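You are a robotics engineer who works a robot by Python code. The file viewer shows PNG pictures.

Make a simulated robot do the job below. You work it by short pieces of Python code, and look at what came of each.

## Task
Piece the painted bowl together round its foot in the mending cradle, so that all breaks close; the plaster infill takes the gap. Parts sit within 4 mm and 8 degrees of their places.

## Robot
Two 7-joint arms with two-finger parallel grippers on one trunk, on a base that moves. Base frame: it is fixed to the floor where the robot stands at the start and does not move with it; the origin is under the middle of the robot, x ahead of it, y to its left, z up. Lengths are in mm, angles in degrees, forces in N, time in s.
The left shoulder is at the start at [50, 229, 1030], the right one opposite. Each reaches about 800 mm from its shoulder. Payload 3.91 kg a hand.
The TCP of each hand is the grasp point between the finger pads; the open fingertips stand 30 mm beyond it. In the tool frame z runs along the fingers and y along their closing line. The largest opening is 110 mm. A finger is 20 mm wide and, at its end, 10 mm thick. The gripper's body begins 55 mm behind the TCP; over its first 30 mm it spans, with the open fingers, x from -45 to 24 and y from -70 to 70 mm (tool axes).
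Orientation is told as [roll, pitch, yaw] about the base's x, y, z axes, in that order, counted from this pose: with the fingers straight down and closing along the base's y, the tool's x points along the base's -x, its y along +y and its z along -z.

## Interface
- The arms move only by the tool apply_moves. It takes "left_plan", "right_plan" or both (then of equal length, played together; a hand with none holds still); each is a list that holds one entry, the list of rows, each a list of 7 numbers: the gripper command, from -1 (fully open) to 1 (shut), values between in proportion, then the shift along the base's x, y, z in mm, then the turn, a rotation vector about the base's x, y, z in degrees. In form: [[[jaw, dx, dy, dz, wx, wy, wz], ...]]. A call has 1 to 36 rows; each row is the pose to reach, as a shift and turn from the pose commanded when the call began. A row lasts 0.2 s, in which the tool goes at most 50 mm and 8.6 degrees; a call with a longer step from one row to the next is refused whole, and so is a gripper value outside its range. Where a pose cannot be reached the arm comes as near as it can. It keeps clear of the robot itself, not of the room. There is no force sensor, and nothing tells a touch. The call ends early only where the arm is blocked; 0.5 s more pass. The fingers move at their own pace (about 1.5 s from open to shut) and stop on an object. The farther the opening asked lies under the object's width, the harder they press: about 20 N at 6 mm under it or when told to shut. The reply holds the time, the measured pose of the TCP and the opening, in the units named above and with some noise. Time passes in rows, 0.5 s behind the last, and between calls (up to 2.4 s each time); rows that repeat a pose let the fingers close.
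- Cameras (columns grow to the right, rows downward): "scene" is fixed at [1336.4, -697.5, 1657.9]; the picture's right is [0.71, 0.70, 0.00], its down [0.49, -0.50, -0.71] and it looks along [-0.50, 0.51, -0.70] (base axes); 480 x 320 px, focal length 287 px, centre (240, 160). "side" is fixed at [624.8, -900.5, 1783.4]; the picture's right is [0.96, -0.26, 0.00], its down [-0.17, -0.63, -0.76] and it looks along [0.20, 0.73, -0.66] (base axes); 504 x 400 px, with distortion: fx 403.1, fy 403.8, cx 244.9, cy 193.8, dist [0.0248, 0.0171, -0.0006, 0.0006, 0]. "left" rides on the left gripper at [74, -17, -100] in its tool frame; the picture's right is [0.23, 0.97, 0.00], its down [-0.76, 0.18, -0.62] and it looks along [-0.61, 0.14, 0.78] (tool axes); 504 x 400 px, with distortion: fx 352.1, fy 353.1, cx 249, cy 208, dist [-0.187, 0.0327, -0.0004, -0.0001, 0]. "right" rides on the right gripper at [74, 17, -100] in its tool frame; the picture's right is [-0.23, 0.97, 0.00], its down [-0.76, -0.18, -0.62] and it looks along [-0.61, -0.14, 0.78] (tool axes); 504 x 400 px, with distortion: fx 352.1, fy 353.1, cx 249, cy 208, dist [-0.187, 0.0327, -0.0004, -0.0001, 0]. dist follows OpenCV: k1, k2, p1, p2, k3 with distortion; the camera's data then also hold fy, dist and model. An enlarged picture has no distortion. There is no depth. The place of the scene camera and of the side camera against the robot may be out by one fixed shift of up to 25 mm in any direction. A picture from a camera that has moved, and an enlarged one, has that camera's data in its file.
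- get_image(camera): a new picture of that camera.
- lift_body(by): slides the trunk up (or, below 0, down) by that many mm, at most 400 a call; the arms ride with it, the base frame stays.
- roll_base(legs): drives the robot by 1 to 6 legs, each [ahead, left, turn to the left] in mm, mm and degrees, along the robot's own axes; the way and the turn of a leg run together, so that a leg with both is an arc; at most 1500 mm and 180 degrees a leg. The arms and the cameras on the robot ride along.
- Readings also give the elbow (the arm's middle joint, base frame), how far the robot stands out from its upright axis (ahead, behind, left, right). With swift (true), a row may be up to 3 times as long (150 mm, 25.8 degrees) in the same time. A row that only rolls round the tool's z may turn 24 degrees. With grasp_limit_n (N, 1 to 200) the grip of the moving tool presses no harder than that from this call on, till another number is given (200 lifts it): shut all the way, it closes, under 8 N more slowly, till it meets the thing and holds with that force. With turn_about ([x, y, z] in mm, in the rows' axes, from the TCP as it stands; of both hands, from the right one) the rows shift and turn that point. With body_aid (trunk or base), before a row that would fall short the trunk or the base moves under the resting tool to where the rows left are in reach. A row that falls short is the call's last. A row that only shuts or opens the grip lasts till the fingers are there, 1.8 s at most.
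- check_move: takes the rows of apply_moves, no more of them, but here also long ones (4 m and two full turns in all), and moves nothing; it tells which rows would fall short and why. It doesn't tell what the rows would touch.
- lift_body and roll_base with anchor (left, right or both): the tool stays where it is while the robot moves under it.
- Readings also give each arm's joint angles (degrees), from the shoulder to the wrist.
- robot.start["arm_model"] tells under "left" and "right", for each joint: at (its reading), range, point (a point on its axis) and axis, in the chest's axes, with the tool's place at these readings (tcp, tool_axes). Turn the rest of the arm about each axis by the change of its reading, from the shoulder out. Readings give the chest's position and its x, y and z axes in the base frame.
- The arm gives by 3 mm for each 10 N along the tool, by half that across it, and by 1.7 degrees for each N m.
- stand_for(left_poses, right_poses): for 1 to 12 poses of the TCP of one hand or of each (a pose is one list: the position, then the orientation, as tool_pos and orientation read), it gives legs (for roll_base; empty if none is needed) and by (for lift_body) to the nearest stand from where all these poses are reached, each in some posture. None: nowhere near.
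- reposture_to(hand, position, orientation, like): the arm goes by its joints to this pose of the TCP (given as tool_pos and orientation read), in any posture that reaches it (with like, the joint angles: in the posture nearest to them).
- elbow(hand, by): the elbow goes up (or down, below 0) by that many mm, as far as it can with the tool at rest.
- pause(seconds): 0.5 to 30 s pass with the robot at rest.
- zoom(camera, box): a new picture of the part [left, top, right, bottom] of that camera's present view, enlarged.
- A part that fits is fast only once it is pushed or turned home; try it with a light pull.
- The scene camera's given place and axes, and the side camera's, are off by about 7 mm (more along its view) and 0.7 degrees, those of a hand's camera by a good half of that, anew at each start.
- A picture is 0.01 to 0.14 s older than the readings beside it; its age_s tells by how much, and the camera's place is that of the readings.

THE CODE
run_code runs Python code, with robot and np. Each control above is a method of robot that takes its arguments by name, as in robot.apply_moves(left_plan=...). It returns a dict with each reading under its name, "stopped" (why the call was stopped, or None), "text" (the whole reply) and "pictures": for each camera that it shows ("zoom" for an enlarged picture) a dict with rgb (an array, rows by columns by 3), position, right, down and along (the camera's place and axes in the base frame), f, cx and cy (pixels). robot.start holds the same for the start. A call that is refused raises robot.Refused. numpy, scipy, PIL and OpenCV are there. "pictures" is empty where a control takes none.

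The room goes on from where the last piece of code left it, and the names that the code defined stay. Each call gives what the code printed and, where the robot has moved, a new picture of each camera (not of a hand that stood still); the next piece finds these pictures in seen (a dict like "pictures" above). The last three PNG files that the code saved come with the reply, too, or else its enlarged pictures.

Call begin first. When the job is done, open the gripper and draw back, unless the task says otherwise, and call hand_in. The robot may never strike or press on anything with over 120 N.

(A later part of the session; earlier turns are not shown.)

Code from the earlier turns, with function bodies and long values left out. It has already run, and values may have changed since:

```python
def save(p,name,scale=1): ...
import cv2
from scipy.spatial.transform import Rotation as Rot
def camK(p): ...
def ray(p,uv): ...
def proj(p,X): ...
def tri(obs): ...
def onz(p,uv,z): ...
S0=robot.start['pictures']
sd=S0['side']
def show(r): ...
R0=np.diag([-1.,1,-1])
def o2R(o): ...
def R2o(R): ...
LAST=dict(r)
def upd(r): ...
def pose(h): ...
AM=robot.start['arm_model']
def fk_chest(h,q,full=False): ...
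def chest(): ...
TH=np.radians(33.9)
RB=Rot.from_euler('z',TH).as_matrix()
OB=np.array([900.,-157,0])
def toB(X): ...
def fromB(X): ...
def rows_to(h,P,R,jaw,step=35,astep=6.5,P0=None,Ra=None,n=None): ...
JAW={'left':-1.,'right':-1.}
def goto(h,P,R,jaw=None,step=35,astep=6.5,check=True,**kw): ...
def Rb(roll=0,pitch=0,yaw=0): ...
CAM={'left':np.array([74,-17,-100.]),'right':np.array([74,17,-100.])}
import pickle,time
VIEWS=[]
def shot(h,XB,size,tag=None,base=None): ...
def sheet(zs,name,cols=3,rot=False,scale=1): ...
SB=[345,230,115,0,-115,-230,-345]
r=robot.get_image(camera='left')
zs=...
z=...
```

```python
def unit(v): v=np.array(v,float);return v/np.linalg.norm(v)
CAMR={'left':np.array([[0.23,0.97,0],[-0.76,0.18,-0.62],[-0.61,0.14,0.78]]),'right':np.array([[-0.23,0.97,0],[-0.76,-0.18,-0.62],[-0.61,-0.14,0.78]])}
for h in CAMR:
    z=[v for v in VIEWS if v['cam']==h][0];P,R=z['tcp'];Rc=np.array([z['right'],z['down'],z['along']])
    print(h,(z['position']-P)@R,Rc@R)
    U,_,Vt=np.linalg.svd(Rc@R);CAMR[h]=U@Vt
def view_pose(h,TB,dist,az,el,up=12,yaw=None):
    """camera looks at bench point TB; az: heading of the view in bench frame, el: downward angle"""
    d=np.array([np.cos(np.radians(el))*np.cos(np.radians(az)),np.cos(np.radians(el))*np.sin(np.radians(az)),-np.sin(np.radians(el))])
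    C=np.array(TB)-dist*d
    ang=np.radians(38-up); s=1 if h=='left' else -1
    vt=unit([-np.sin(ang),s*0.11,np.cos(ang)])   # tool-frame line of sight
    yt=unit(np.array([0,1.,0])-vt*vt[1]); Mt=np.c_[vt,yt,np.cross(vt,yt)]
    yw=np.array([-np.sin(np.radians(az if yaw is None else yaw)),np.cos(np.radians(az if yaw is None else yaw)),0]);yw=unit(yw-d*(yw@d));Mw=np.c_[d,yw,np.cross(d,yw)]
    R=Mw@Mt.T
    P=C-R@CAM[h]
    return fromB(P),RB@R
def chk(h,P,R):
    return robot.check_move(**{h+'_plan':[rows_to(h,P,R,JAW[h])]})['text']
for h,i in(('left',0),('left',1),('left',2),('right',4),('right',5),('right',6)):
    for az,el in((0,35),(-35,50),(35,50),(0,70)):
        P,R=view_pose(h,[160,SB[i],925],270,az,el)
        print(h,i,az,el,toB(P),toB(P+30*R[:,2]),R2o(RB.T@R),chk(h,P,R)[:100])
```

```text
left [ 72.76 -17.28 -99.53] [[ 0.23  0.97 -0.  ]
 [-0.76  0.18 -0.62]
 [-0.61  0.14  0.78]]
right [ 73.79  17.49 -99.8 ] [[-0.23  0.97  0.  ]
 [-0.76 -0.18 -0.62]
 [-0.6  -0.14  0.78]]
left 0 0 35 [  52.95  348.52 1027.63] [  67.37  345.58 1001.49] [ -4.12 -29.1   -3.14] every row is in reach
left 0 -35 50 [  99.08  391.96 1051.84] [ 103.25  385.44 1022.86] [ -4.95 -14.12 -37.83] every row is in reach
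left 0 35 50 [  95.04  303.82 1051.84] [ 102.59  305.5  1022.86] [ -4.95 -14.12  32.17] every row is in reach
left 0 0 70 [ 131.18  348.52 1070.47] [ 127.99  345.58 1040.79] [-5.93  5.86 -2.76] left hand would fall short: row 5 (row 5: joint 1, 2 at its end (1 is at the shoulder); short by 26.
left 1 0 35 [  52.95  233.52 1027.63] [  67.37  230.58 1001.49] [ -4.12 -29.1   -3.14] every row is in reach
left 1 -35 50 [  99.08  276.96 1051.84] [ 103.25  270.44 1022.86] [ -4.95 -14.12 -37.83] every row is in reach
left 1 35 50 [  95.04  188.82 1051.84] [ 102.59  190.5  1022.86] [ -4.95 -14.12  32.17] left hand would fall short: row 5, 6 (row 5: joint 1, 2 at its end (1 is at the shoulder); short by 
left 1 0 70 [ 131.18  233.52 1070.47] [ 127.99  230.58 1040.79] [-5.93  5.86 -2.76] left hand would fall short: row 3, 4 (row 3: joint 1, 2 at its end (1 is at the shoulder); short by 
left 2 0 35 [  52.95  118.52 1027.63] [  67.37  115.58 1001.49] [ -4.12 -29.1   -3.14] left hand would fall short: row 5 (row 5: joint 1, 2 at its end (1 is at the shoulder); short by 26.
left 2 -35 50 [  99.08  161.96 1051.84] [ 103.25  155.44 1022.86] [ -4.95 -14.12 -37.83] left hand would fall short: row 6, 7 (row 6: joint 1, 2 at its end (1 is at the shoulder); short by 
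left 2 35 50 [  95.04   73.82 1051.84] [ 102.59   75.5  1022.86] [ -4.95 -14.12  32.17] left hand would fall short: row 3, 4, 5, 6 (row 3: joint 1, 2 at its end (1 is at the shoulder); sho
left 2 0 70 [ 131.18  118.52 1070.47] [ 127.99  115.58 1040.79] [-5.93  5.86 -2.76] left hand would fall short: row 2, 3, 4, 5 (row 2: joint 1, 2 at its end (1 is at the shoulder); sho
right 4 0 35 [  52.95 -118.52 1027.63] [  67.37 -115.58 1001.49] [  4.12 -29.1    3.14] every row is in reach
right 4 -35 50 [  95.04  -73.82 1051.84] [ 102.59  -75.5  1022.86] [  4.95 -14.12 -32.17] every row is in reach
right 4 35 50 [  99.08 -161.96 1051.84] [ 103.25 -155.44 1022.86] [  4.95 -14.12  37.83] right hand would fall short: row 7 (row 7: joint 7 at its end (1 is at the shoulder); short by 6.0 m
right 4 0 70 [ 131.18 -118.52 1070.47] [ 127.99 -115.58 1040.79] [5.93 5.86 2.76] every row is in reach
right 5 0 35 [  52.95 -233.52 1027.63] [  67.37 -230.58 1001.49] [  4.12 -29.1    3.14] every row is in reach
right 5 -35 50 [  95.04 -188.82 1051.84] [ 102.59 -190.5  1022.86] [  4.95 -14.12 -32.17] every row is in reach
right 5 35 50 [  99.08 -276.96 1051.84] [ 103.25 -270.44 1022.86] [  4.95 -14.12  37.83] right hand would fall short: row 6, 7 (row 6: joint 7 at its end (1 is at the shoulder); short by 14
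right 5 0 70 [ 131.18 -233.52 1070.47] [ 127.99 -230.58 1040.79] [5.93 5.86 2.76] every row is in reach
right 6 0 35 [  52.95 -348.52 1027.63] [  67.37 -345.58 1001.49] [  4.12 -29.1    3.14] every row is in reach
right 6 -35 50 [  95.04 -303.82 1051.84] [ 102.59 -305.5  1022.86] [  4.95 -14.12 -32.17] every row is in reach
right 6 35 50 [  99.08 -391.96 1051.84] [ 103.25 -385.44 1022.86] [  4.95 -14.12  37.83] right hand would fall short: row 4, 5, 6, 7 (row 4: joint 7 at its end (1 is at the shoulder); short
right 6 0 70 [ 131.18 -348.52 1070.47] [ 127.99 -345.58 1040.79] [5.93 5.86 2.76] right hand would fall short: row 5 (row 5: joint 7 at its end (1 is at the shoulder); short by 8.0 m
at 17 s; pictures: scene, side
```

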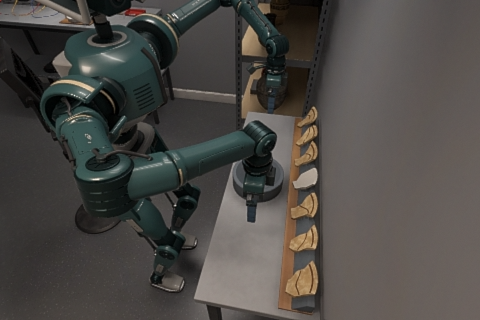

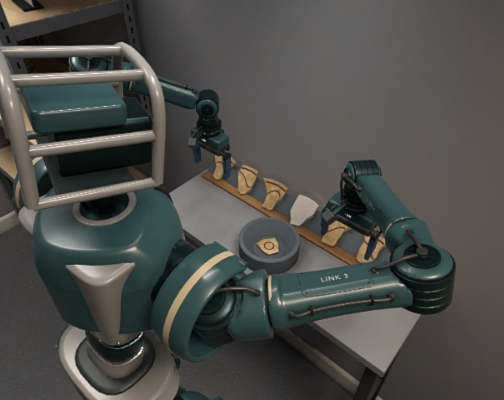

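```python
from scipy.optimize import least_squares
LIM=np.array(AM['left']['range'])
def ik(h,P,R,q0,ch=None,wq=0.02,qref=None):
    c,C=chest() if ch is None else ch
    Pc=C.T@(np.array(P)-c);Rc=C.T@R
    mid=LIM.mean(1);half=(LIM[:,1]-LIM[:,0])/2
    def f(q):
        p,r=fk_chest(h,q)
        x=(q-mid)/half
        return np.r_[(p-Pc),3*Rot.from_matrix(r@Rc.T).as_rotvec(degrees=True),(1.5*x**5 if qref is None else wq*(q-qref))]
    s=least_squares(f,np.clip(q0,LIM[:,0]+.5,LIM[:,1]-.5),bounds=(LIM[:,0],LIM[:,1]),max_nfev=60)
    return s.x,np.linalg.norm(s.fun[:6]),np.min(np.minimum(s.x-LIM[:,0],LIM[:,1]-s.x))
def elbow_of(h,q,ch=None):
    c,C=chest() if ch is None else ch
    return toB(c+C@fk_chest(h,q,True)[2][3])
rng=np.random.default_rng(0)
def iks(h,P,R,n=14,ch=None):
    out=[]
    for k in range(n):
        q,e,m=ik(h,P,R,LIM[:,0]+(LIM[:,1]-LIM[:,0])*rng.uniform(.1,.9,7),ch)
        if e<1 and not any(np.abs(q-o[0]).max()<8 for o in out): out.append((q,e,m))
    return sorted(out,key=lambda o:-o[2])
t=time.time()
for h,s in(('left',1),('right',-1)):
    for q,e,m in iks(h,fromB([-50,s*200,1150]),Rb()): print(h,q,round(m),elbow_of(h,q))
print(time.time()-t)
```

```text
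left [ 120.23   46.25 -106.23  111.46  -68.66   88.44 -118.14] 27 [-207.97  455.95 1340.86]
left [ 119.84   46.3  -105.73  111.45  111.15  -88.72   61.98] 26 [-207.45  456.15 1339.54]
left [-47.56 137.66  58.42 111.46 118.19 -79.52  57.74] 9 [-223.31  441.52 1385.3 ]
right [ 120.9    51.64 -107.03  112.2   -69.78   90.2  -122.17] 25 [-225.53 -443.97 1332.11]
right [ 120.77   51.67 -106.88  112.19  110.17  -90.29   57.85] 25 [-225.43 -444.06 1331.72]
6.882282972335815
at 17 s; pictures: none, as the robot has not moved
```

```python
r=goto('left',fromB([-80,240,1180]),Rb())
def repost(h,P,R,q):
    r=upd(robot.reposture_to(hand=h,position=[float(x) for x in P],orientation=[float(x) for x in R2o(R)],like=[float(x) for x in q]))
    print(h,r['stopped'],LAST[h+'_joint angles'],toB(pose(h)[0]));return r
try:
    r=repost('left',fromB([-80,240,1180]),Rb(),[120,46,-106,111,111,-89,62])
except robot.Refused as e: print(e)
show(r)
```

```text
left None [121.0, 55.2, -99.4, 116.1, 112.6, -97.0, 60.8] [ -79.86  239.56 1179.  ]
{'stopped': None, 'clock': 24.0, 'left_tool_pos': [700.1, -2.7, 1179.0], 'left_orientation': [0.1, -0.1, 34.0], 'left_opening': 110.0, 'left_joint angles': [121.0, 55.2, -99.4, 116.1, 112.6, -97.0, 60.8], 'left_elbow': [427.9, 114.1, 1325.4], 'right_tool_pos': [1043.2, -336.8, 1058.1], 'right_orientation': [0.1, -0.1, 34.0], 'right_opening': 110.0, 'right_joint angles': [108.0, 48.8, -111.1, 98.9, -79.4, 81.1, -132.9], 'right_elbow': [976.4, -629.4, 1291.4], 'trunk travel left (down, up)': [-450.0, 53.0], 'robot x, y, heading': [511.5, -397.7, 34.1], 'stands out': [525.0, 295.0, 536.0, 521.0], 'chest position': [511.8, -398.8, 1230.2], 'chest axes': [[0.8291, 0.5591, 0.0001], [-0.5591, 0.8291, 0.0001], [0.0, -0.0001, 1.0]]}
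at 24 s; pictures: scene, left, side
```

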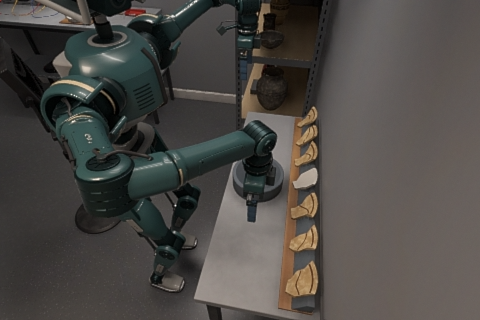

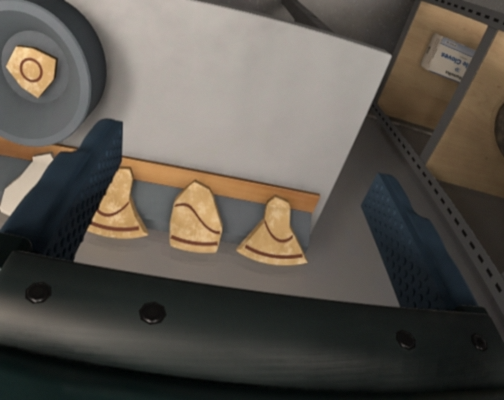

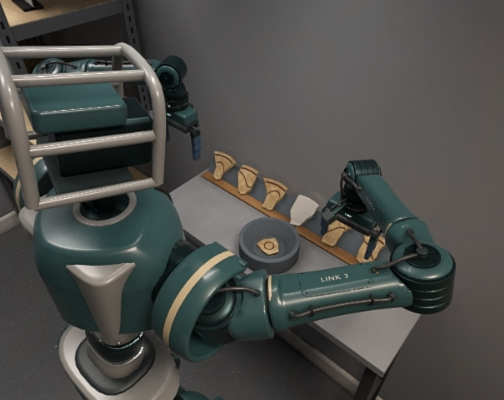

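```python
def settle(h,n=3):
    Ps=[];Rs=[]
    for k in range(n):
        upd(robot.pause(seconds=0.5));p,R=pose(h);Ps.append(p);Rs.append(R)
    return np.mean(Ps,0),Rot.from_matrix(np.array(Rs)).mean().as_matrix(),np.std(Ps,0)
def survey(h,TB,size,tag,views,dist=270):
    zs=[]
    for az,el in views:
        P,R=view_pose(h,TB,dist,az,el)
        t=chk(h,P,R)
        if 'every row' not in t: print(tag,az,el,t[:200]);continue
        goto(h,P,R);m=settle(h)
        z=shot(h,TB,size,tag);z['tcpm']=m[:2];zs.append(z)
    return zs
V4=((0,35),(-35,50),(0,65),(35,50))
zs=survey('left',[155,SB[0],925],135,0,V4)+survey('left',[155,SB[1],925],135,1,V4[::-1])
sheet(zs[:4],'a.png',2,scale=1.3);sheet(zs[4:],'b.png',2,scale=1.3);print(settle('left',8))
```

```text
(array([ 810.8,   65.4, 1028.4]), array([[-0.75, -0.48,  0.46],
       [-0.45,  0.88,  0.18],
       [-0.49, -0.07, -0.87]]), array([0., 0., 0.]))
at 53 s; pictures: scene, left, side, a.png, b.png
```

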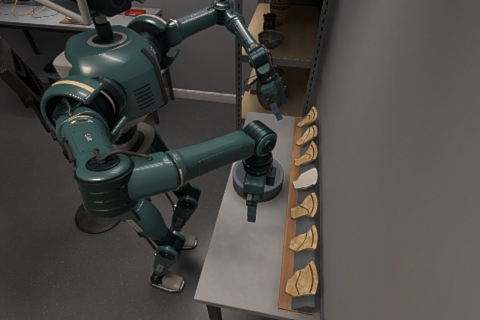

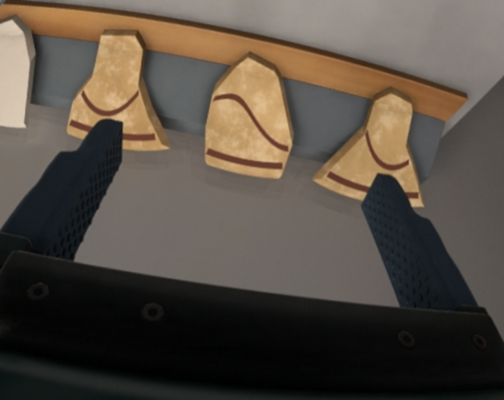

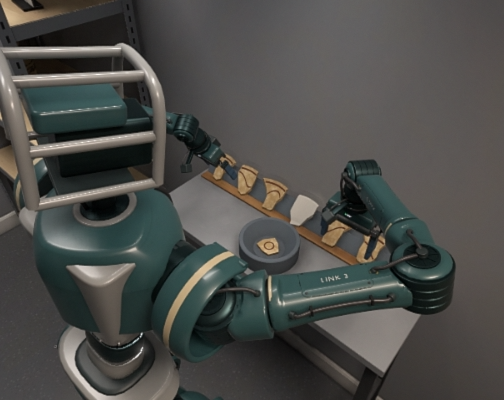

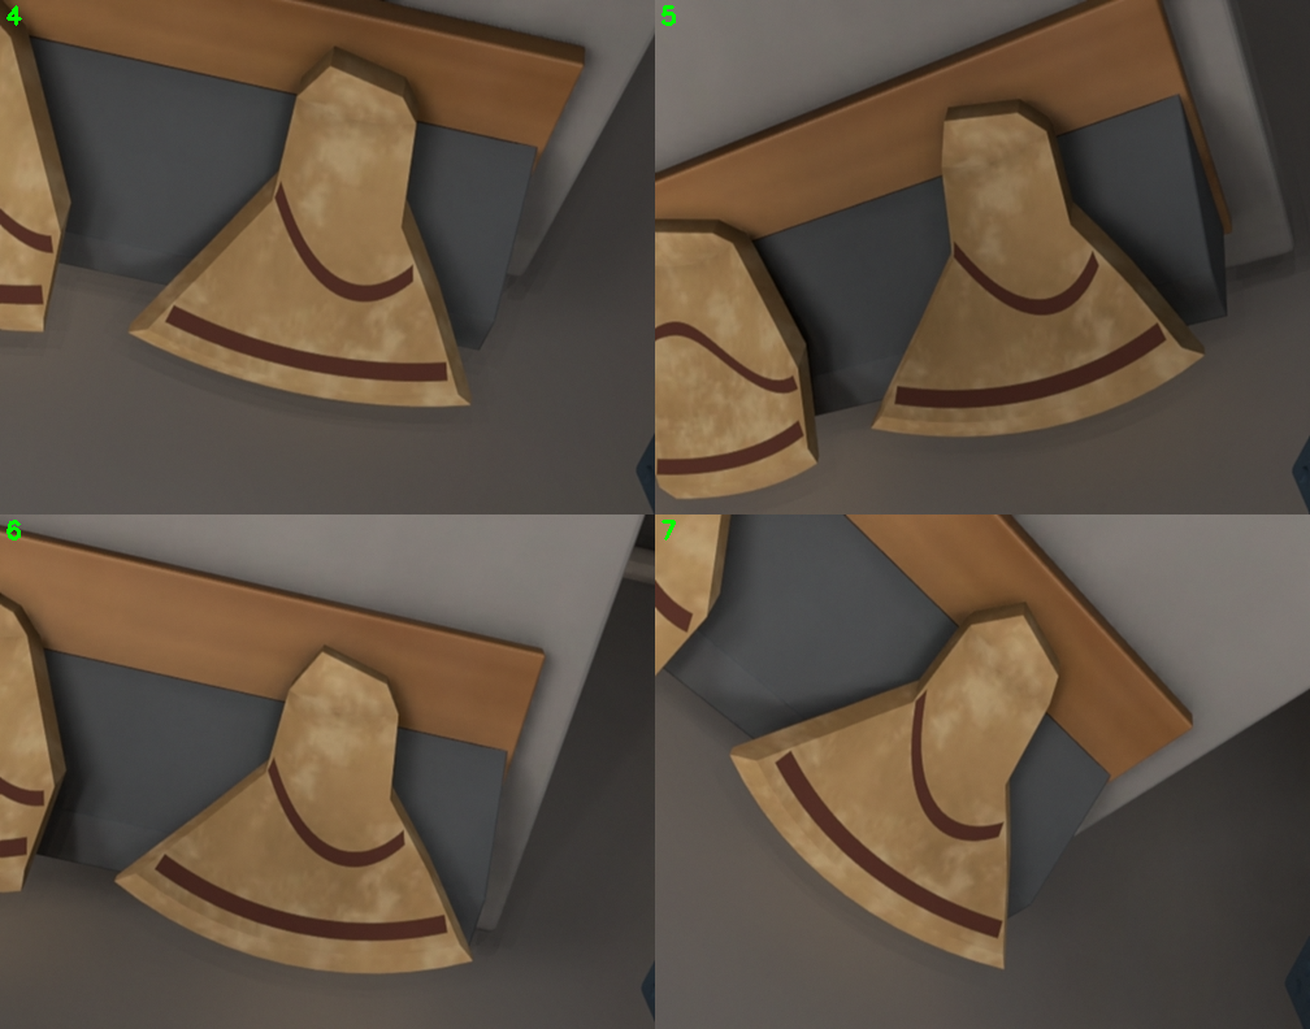

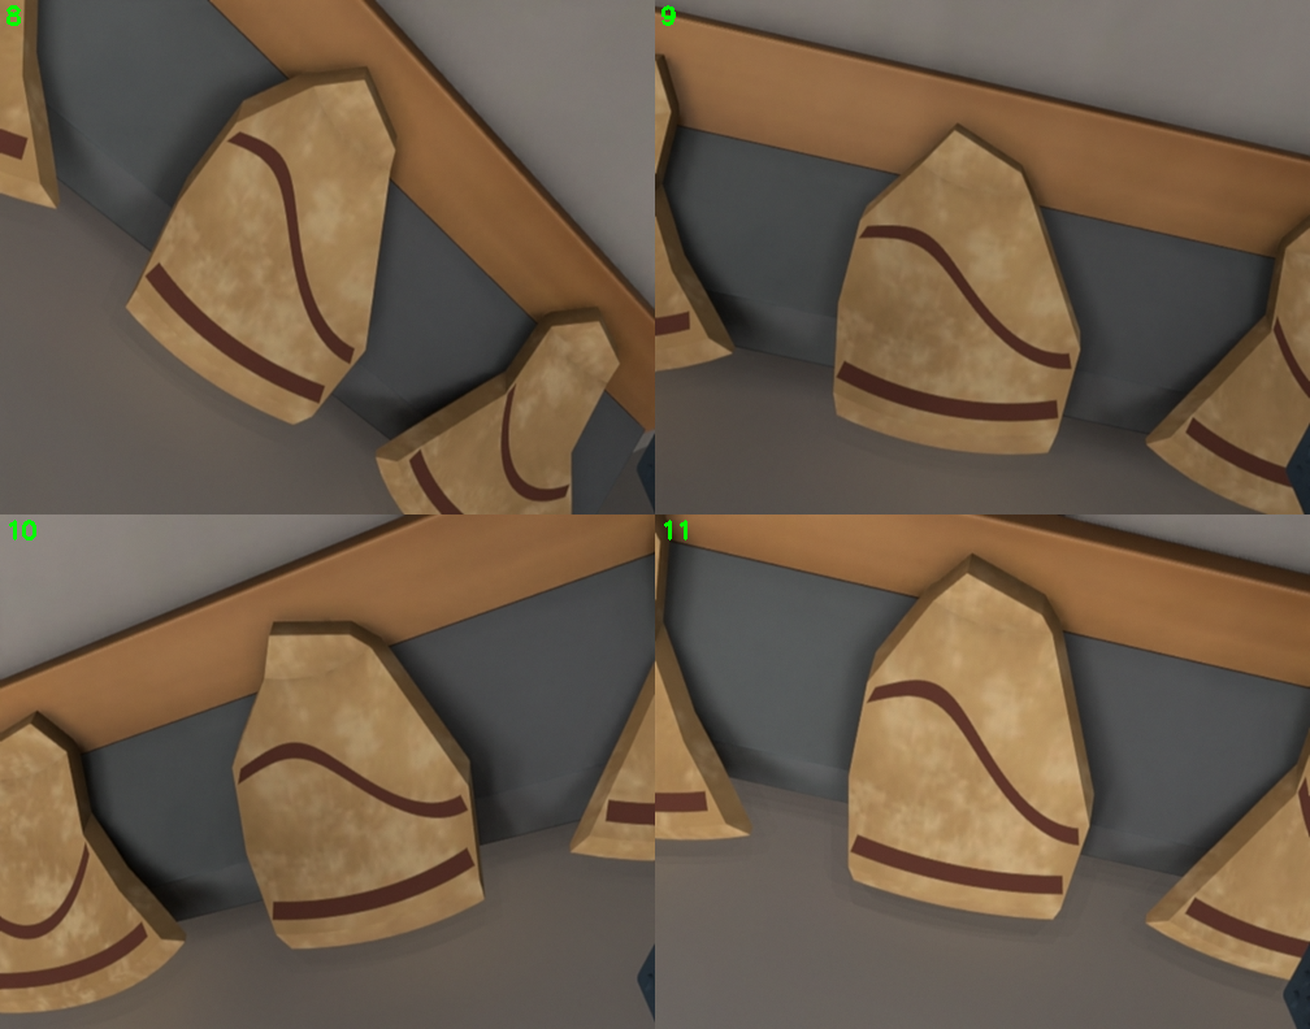

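```python
def settle(h,n=1):
    upd(robot.pause(seconds=0.5));p,R=pose(h);return p,R,0
goto('right',fromB([-60,-340,1150]),Rb())
zs=survey('left',[155,SB[2],925],135,2,V4)+survey('left',[155,SB[3],925],135,3,V4[::-1])
sheet(zs[:4],'a.png',2,scale=1.3);sheet(zs[4:],'b.png',2,scale=1.3)
zs=survey('left',[0,0,895],200,'c',((0,55),(-50,65),(0,85),(50,65)),300)
sheet(zs,'c.png',2,scale=1.3)
```

```text
at 81 s; pictures: scene, right, left, side, a.png, b.png, c.png
```

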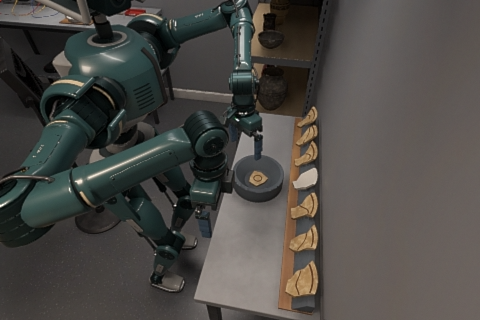

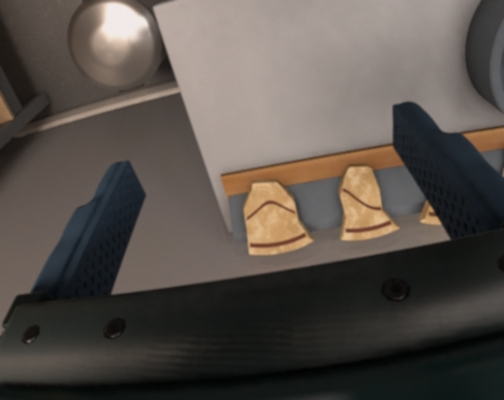

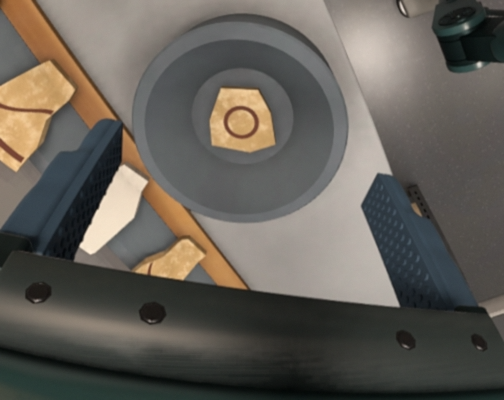

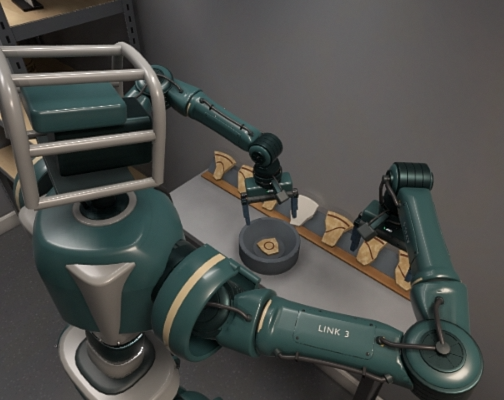

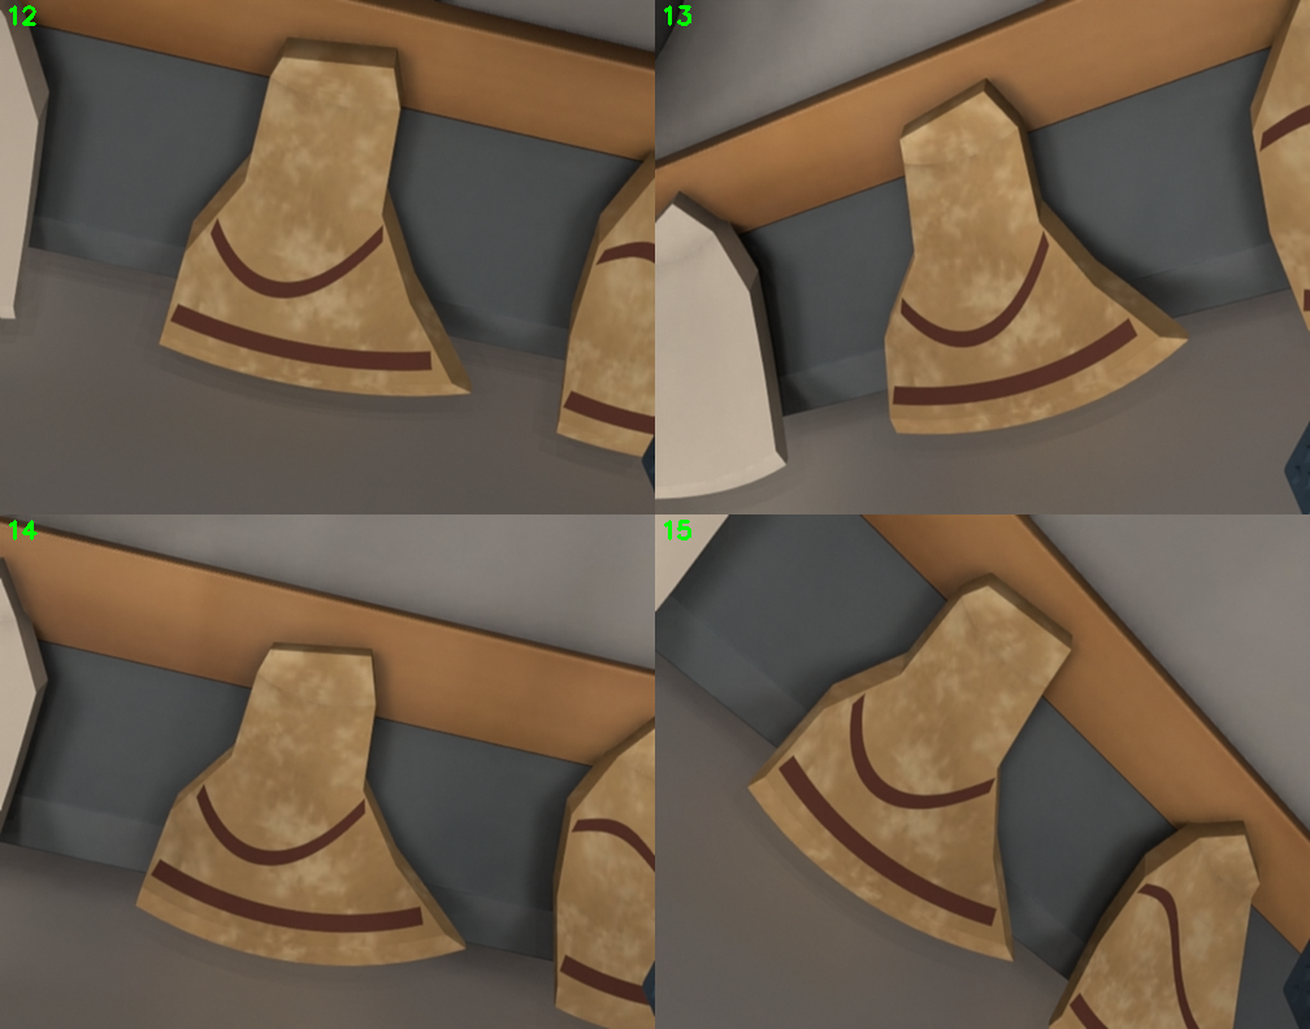

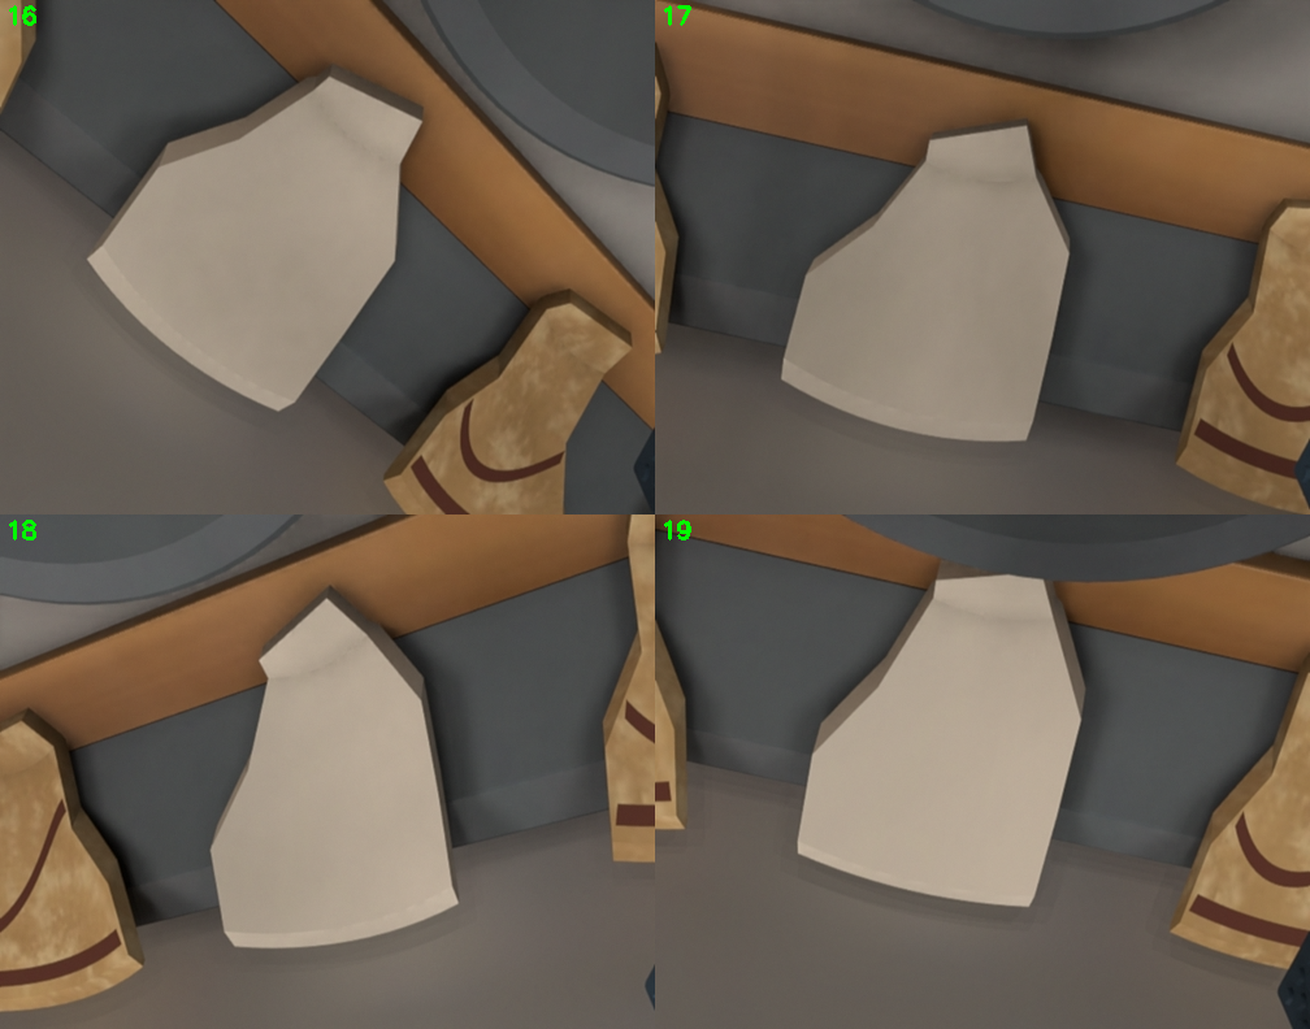

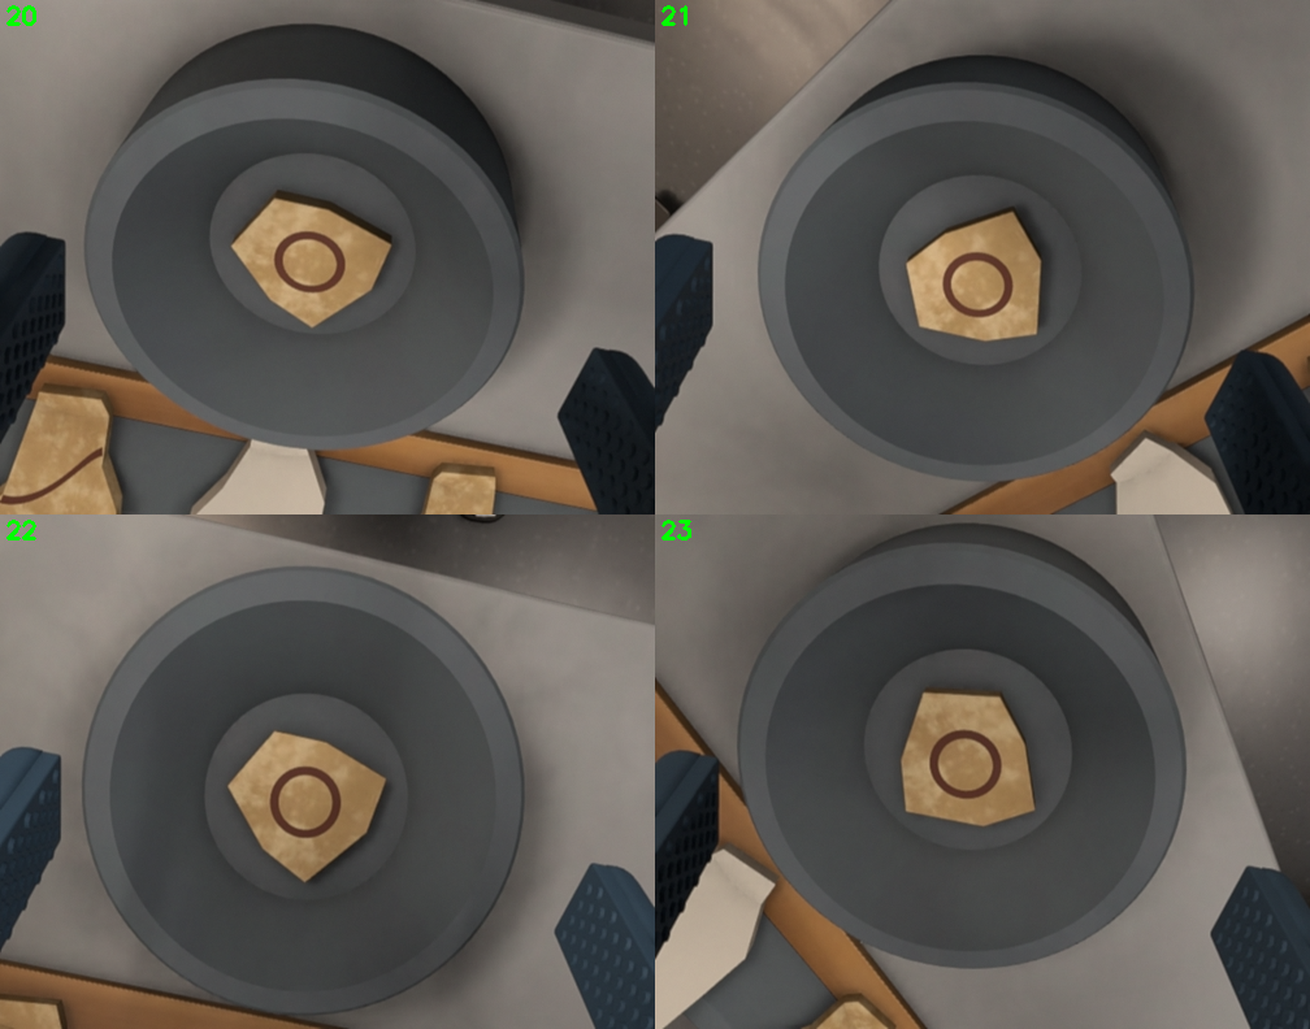

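```python
zf=survey('left',[0,0,885],90,'f',((50,60),(0,85),(-50,60),(0,50)),260)
goto('left',fromB([-60,340,1150]),Rb())
repost('right',fromB([-60,-300,1150]),Rb(),[120,51,-107,112,110,-90,58])
zs=survey('right',[155,SB[6],925],135,6,V4)+survey('right',[155,SB[5],925],135,5,V4[::-1])
sheet(zs[:4],'a.png',2,scale=1.3);sheet(zs[4:],'b.png',2,scale=1.3);sheet(zf,'c.png',2,scale=1.3)
```

```text
!! left None err [-2.87 -1.04  1.3 ] 0.6403116308536687
right None [119.3, 67.5, -103.8, 111.8, 105.1, -98.4, 44.2] [ -60.17 -299.68 1150.3 ]
!! right None err [-3.26 -0.8  -3.24] 0.1382165231874749
!! right None err [ 1.95  0.98 -2.53] 0.23489022458208686
at 114 s; pictures: scene, right, left, side, a.png, b.png, c.png
```

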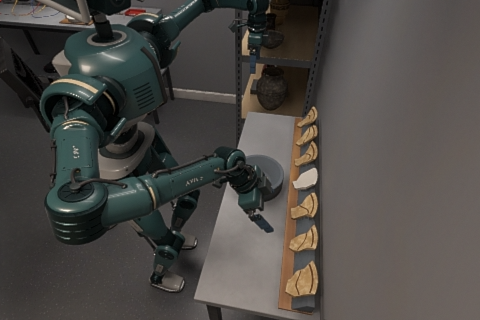

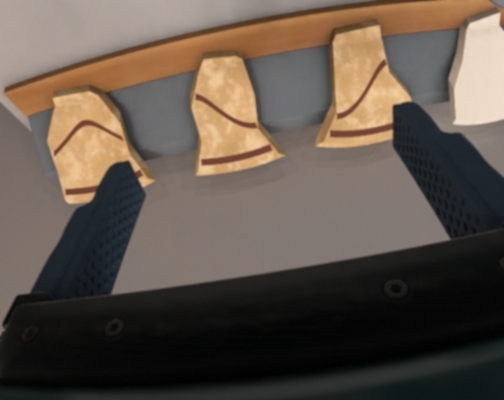

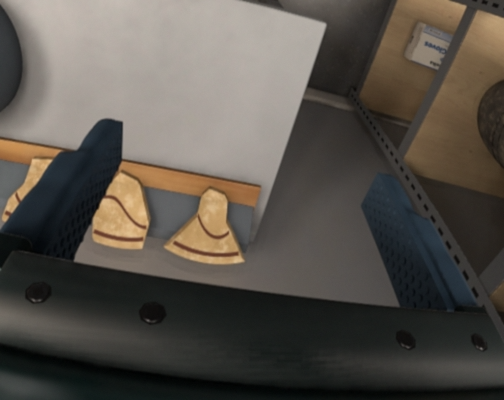

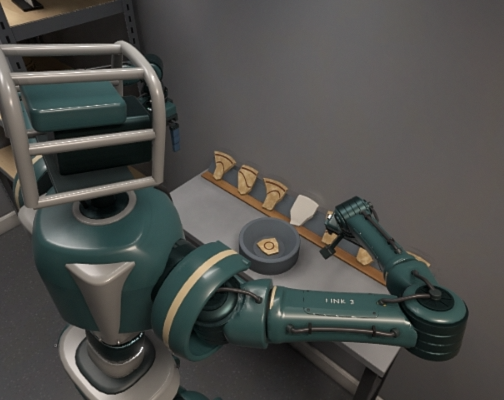

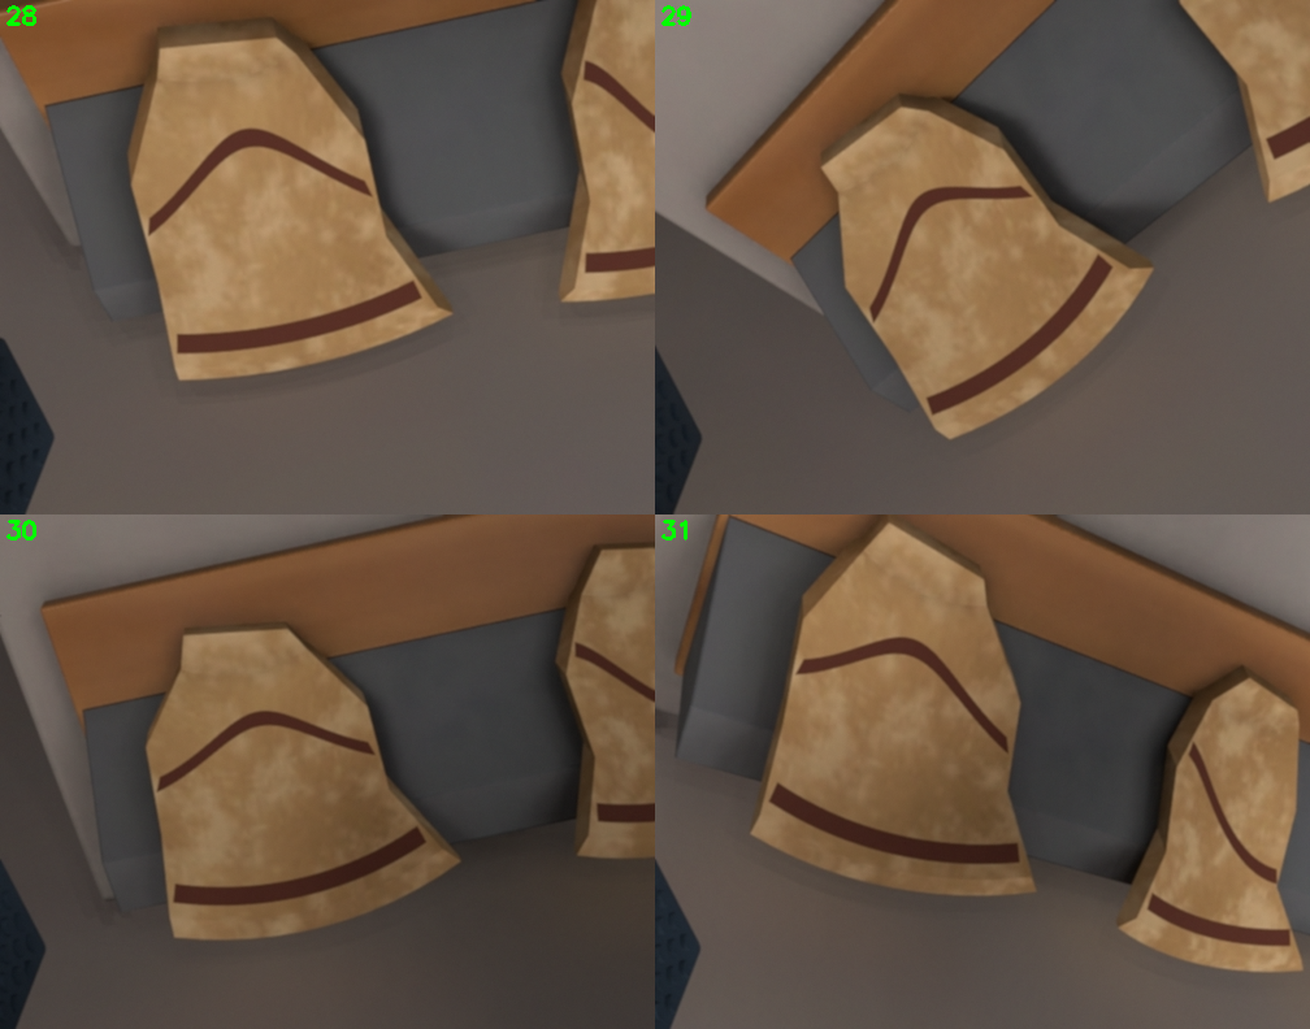

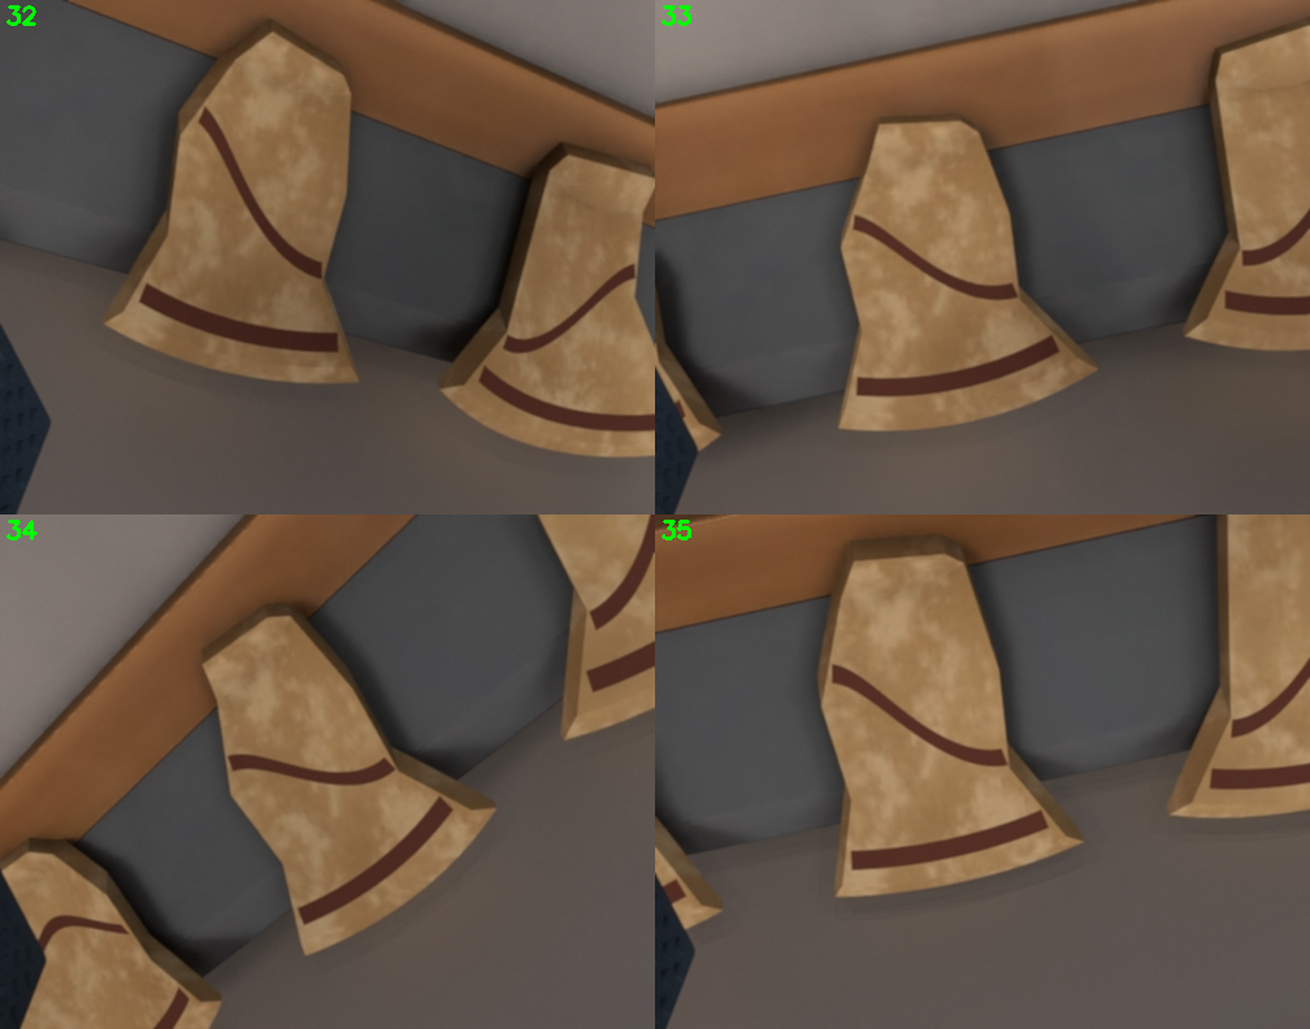

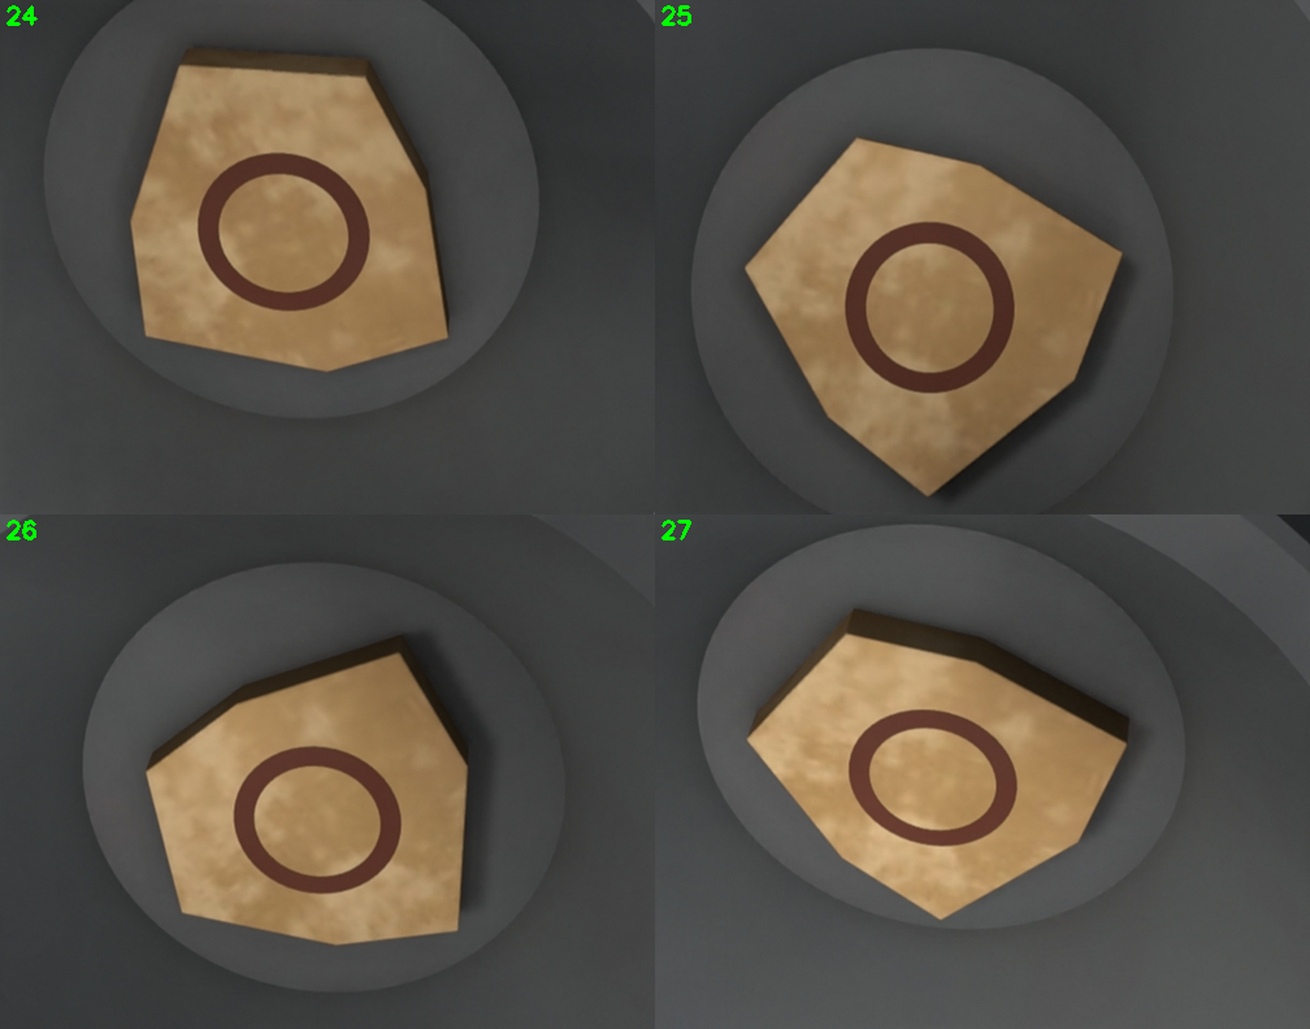

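```python
zs=survey('right',[155,SB[4],925],135,4,V4)+survey('right',[155,SB[3],925],135,3,((35,50),(0,65),(-35,50)))
zc=survey('right',[0,0,895],200,'c',((-50,65),(0,85),(50,65),(0,55)),300)
goto('right',fromB([-60,-340,1150]),Rb())
sheet(zs[:4],'a.png',2,scale=1.3);sheet(zs[4:],'b.png',2,scale=1.3);sheet(zc,'c.png',2,scale=1.3)
pickle.dump(VIEWS,open('views.pkl','wb'))
```

```text
!! right None err [-0.76 -1.2   2.96] 0.17520475092915452
!! right None err [ 0.22  1.19 -2.8 ] 0.33382793586453624
!! right None err [ 4.17 -2.03  0.3 ] 0.5099018891296195
at 140 s; pictures: scene, right, side, a.png, b.png, c.png
```

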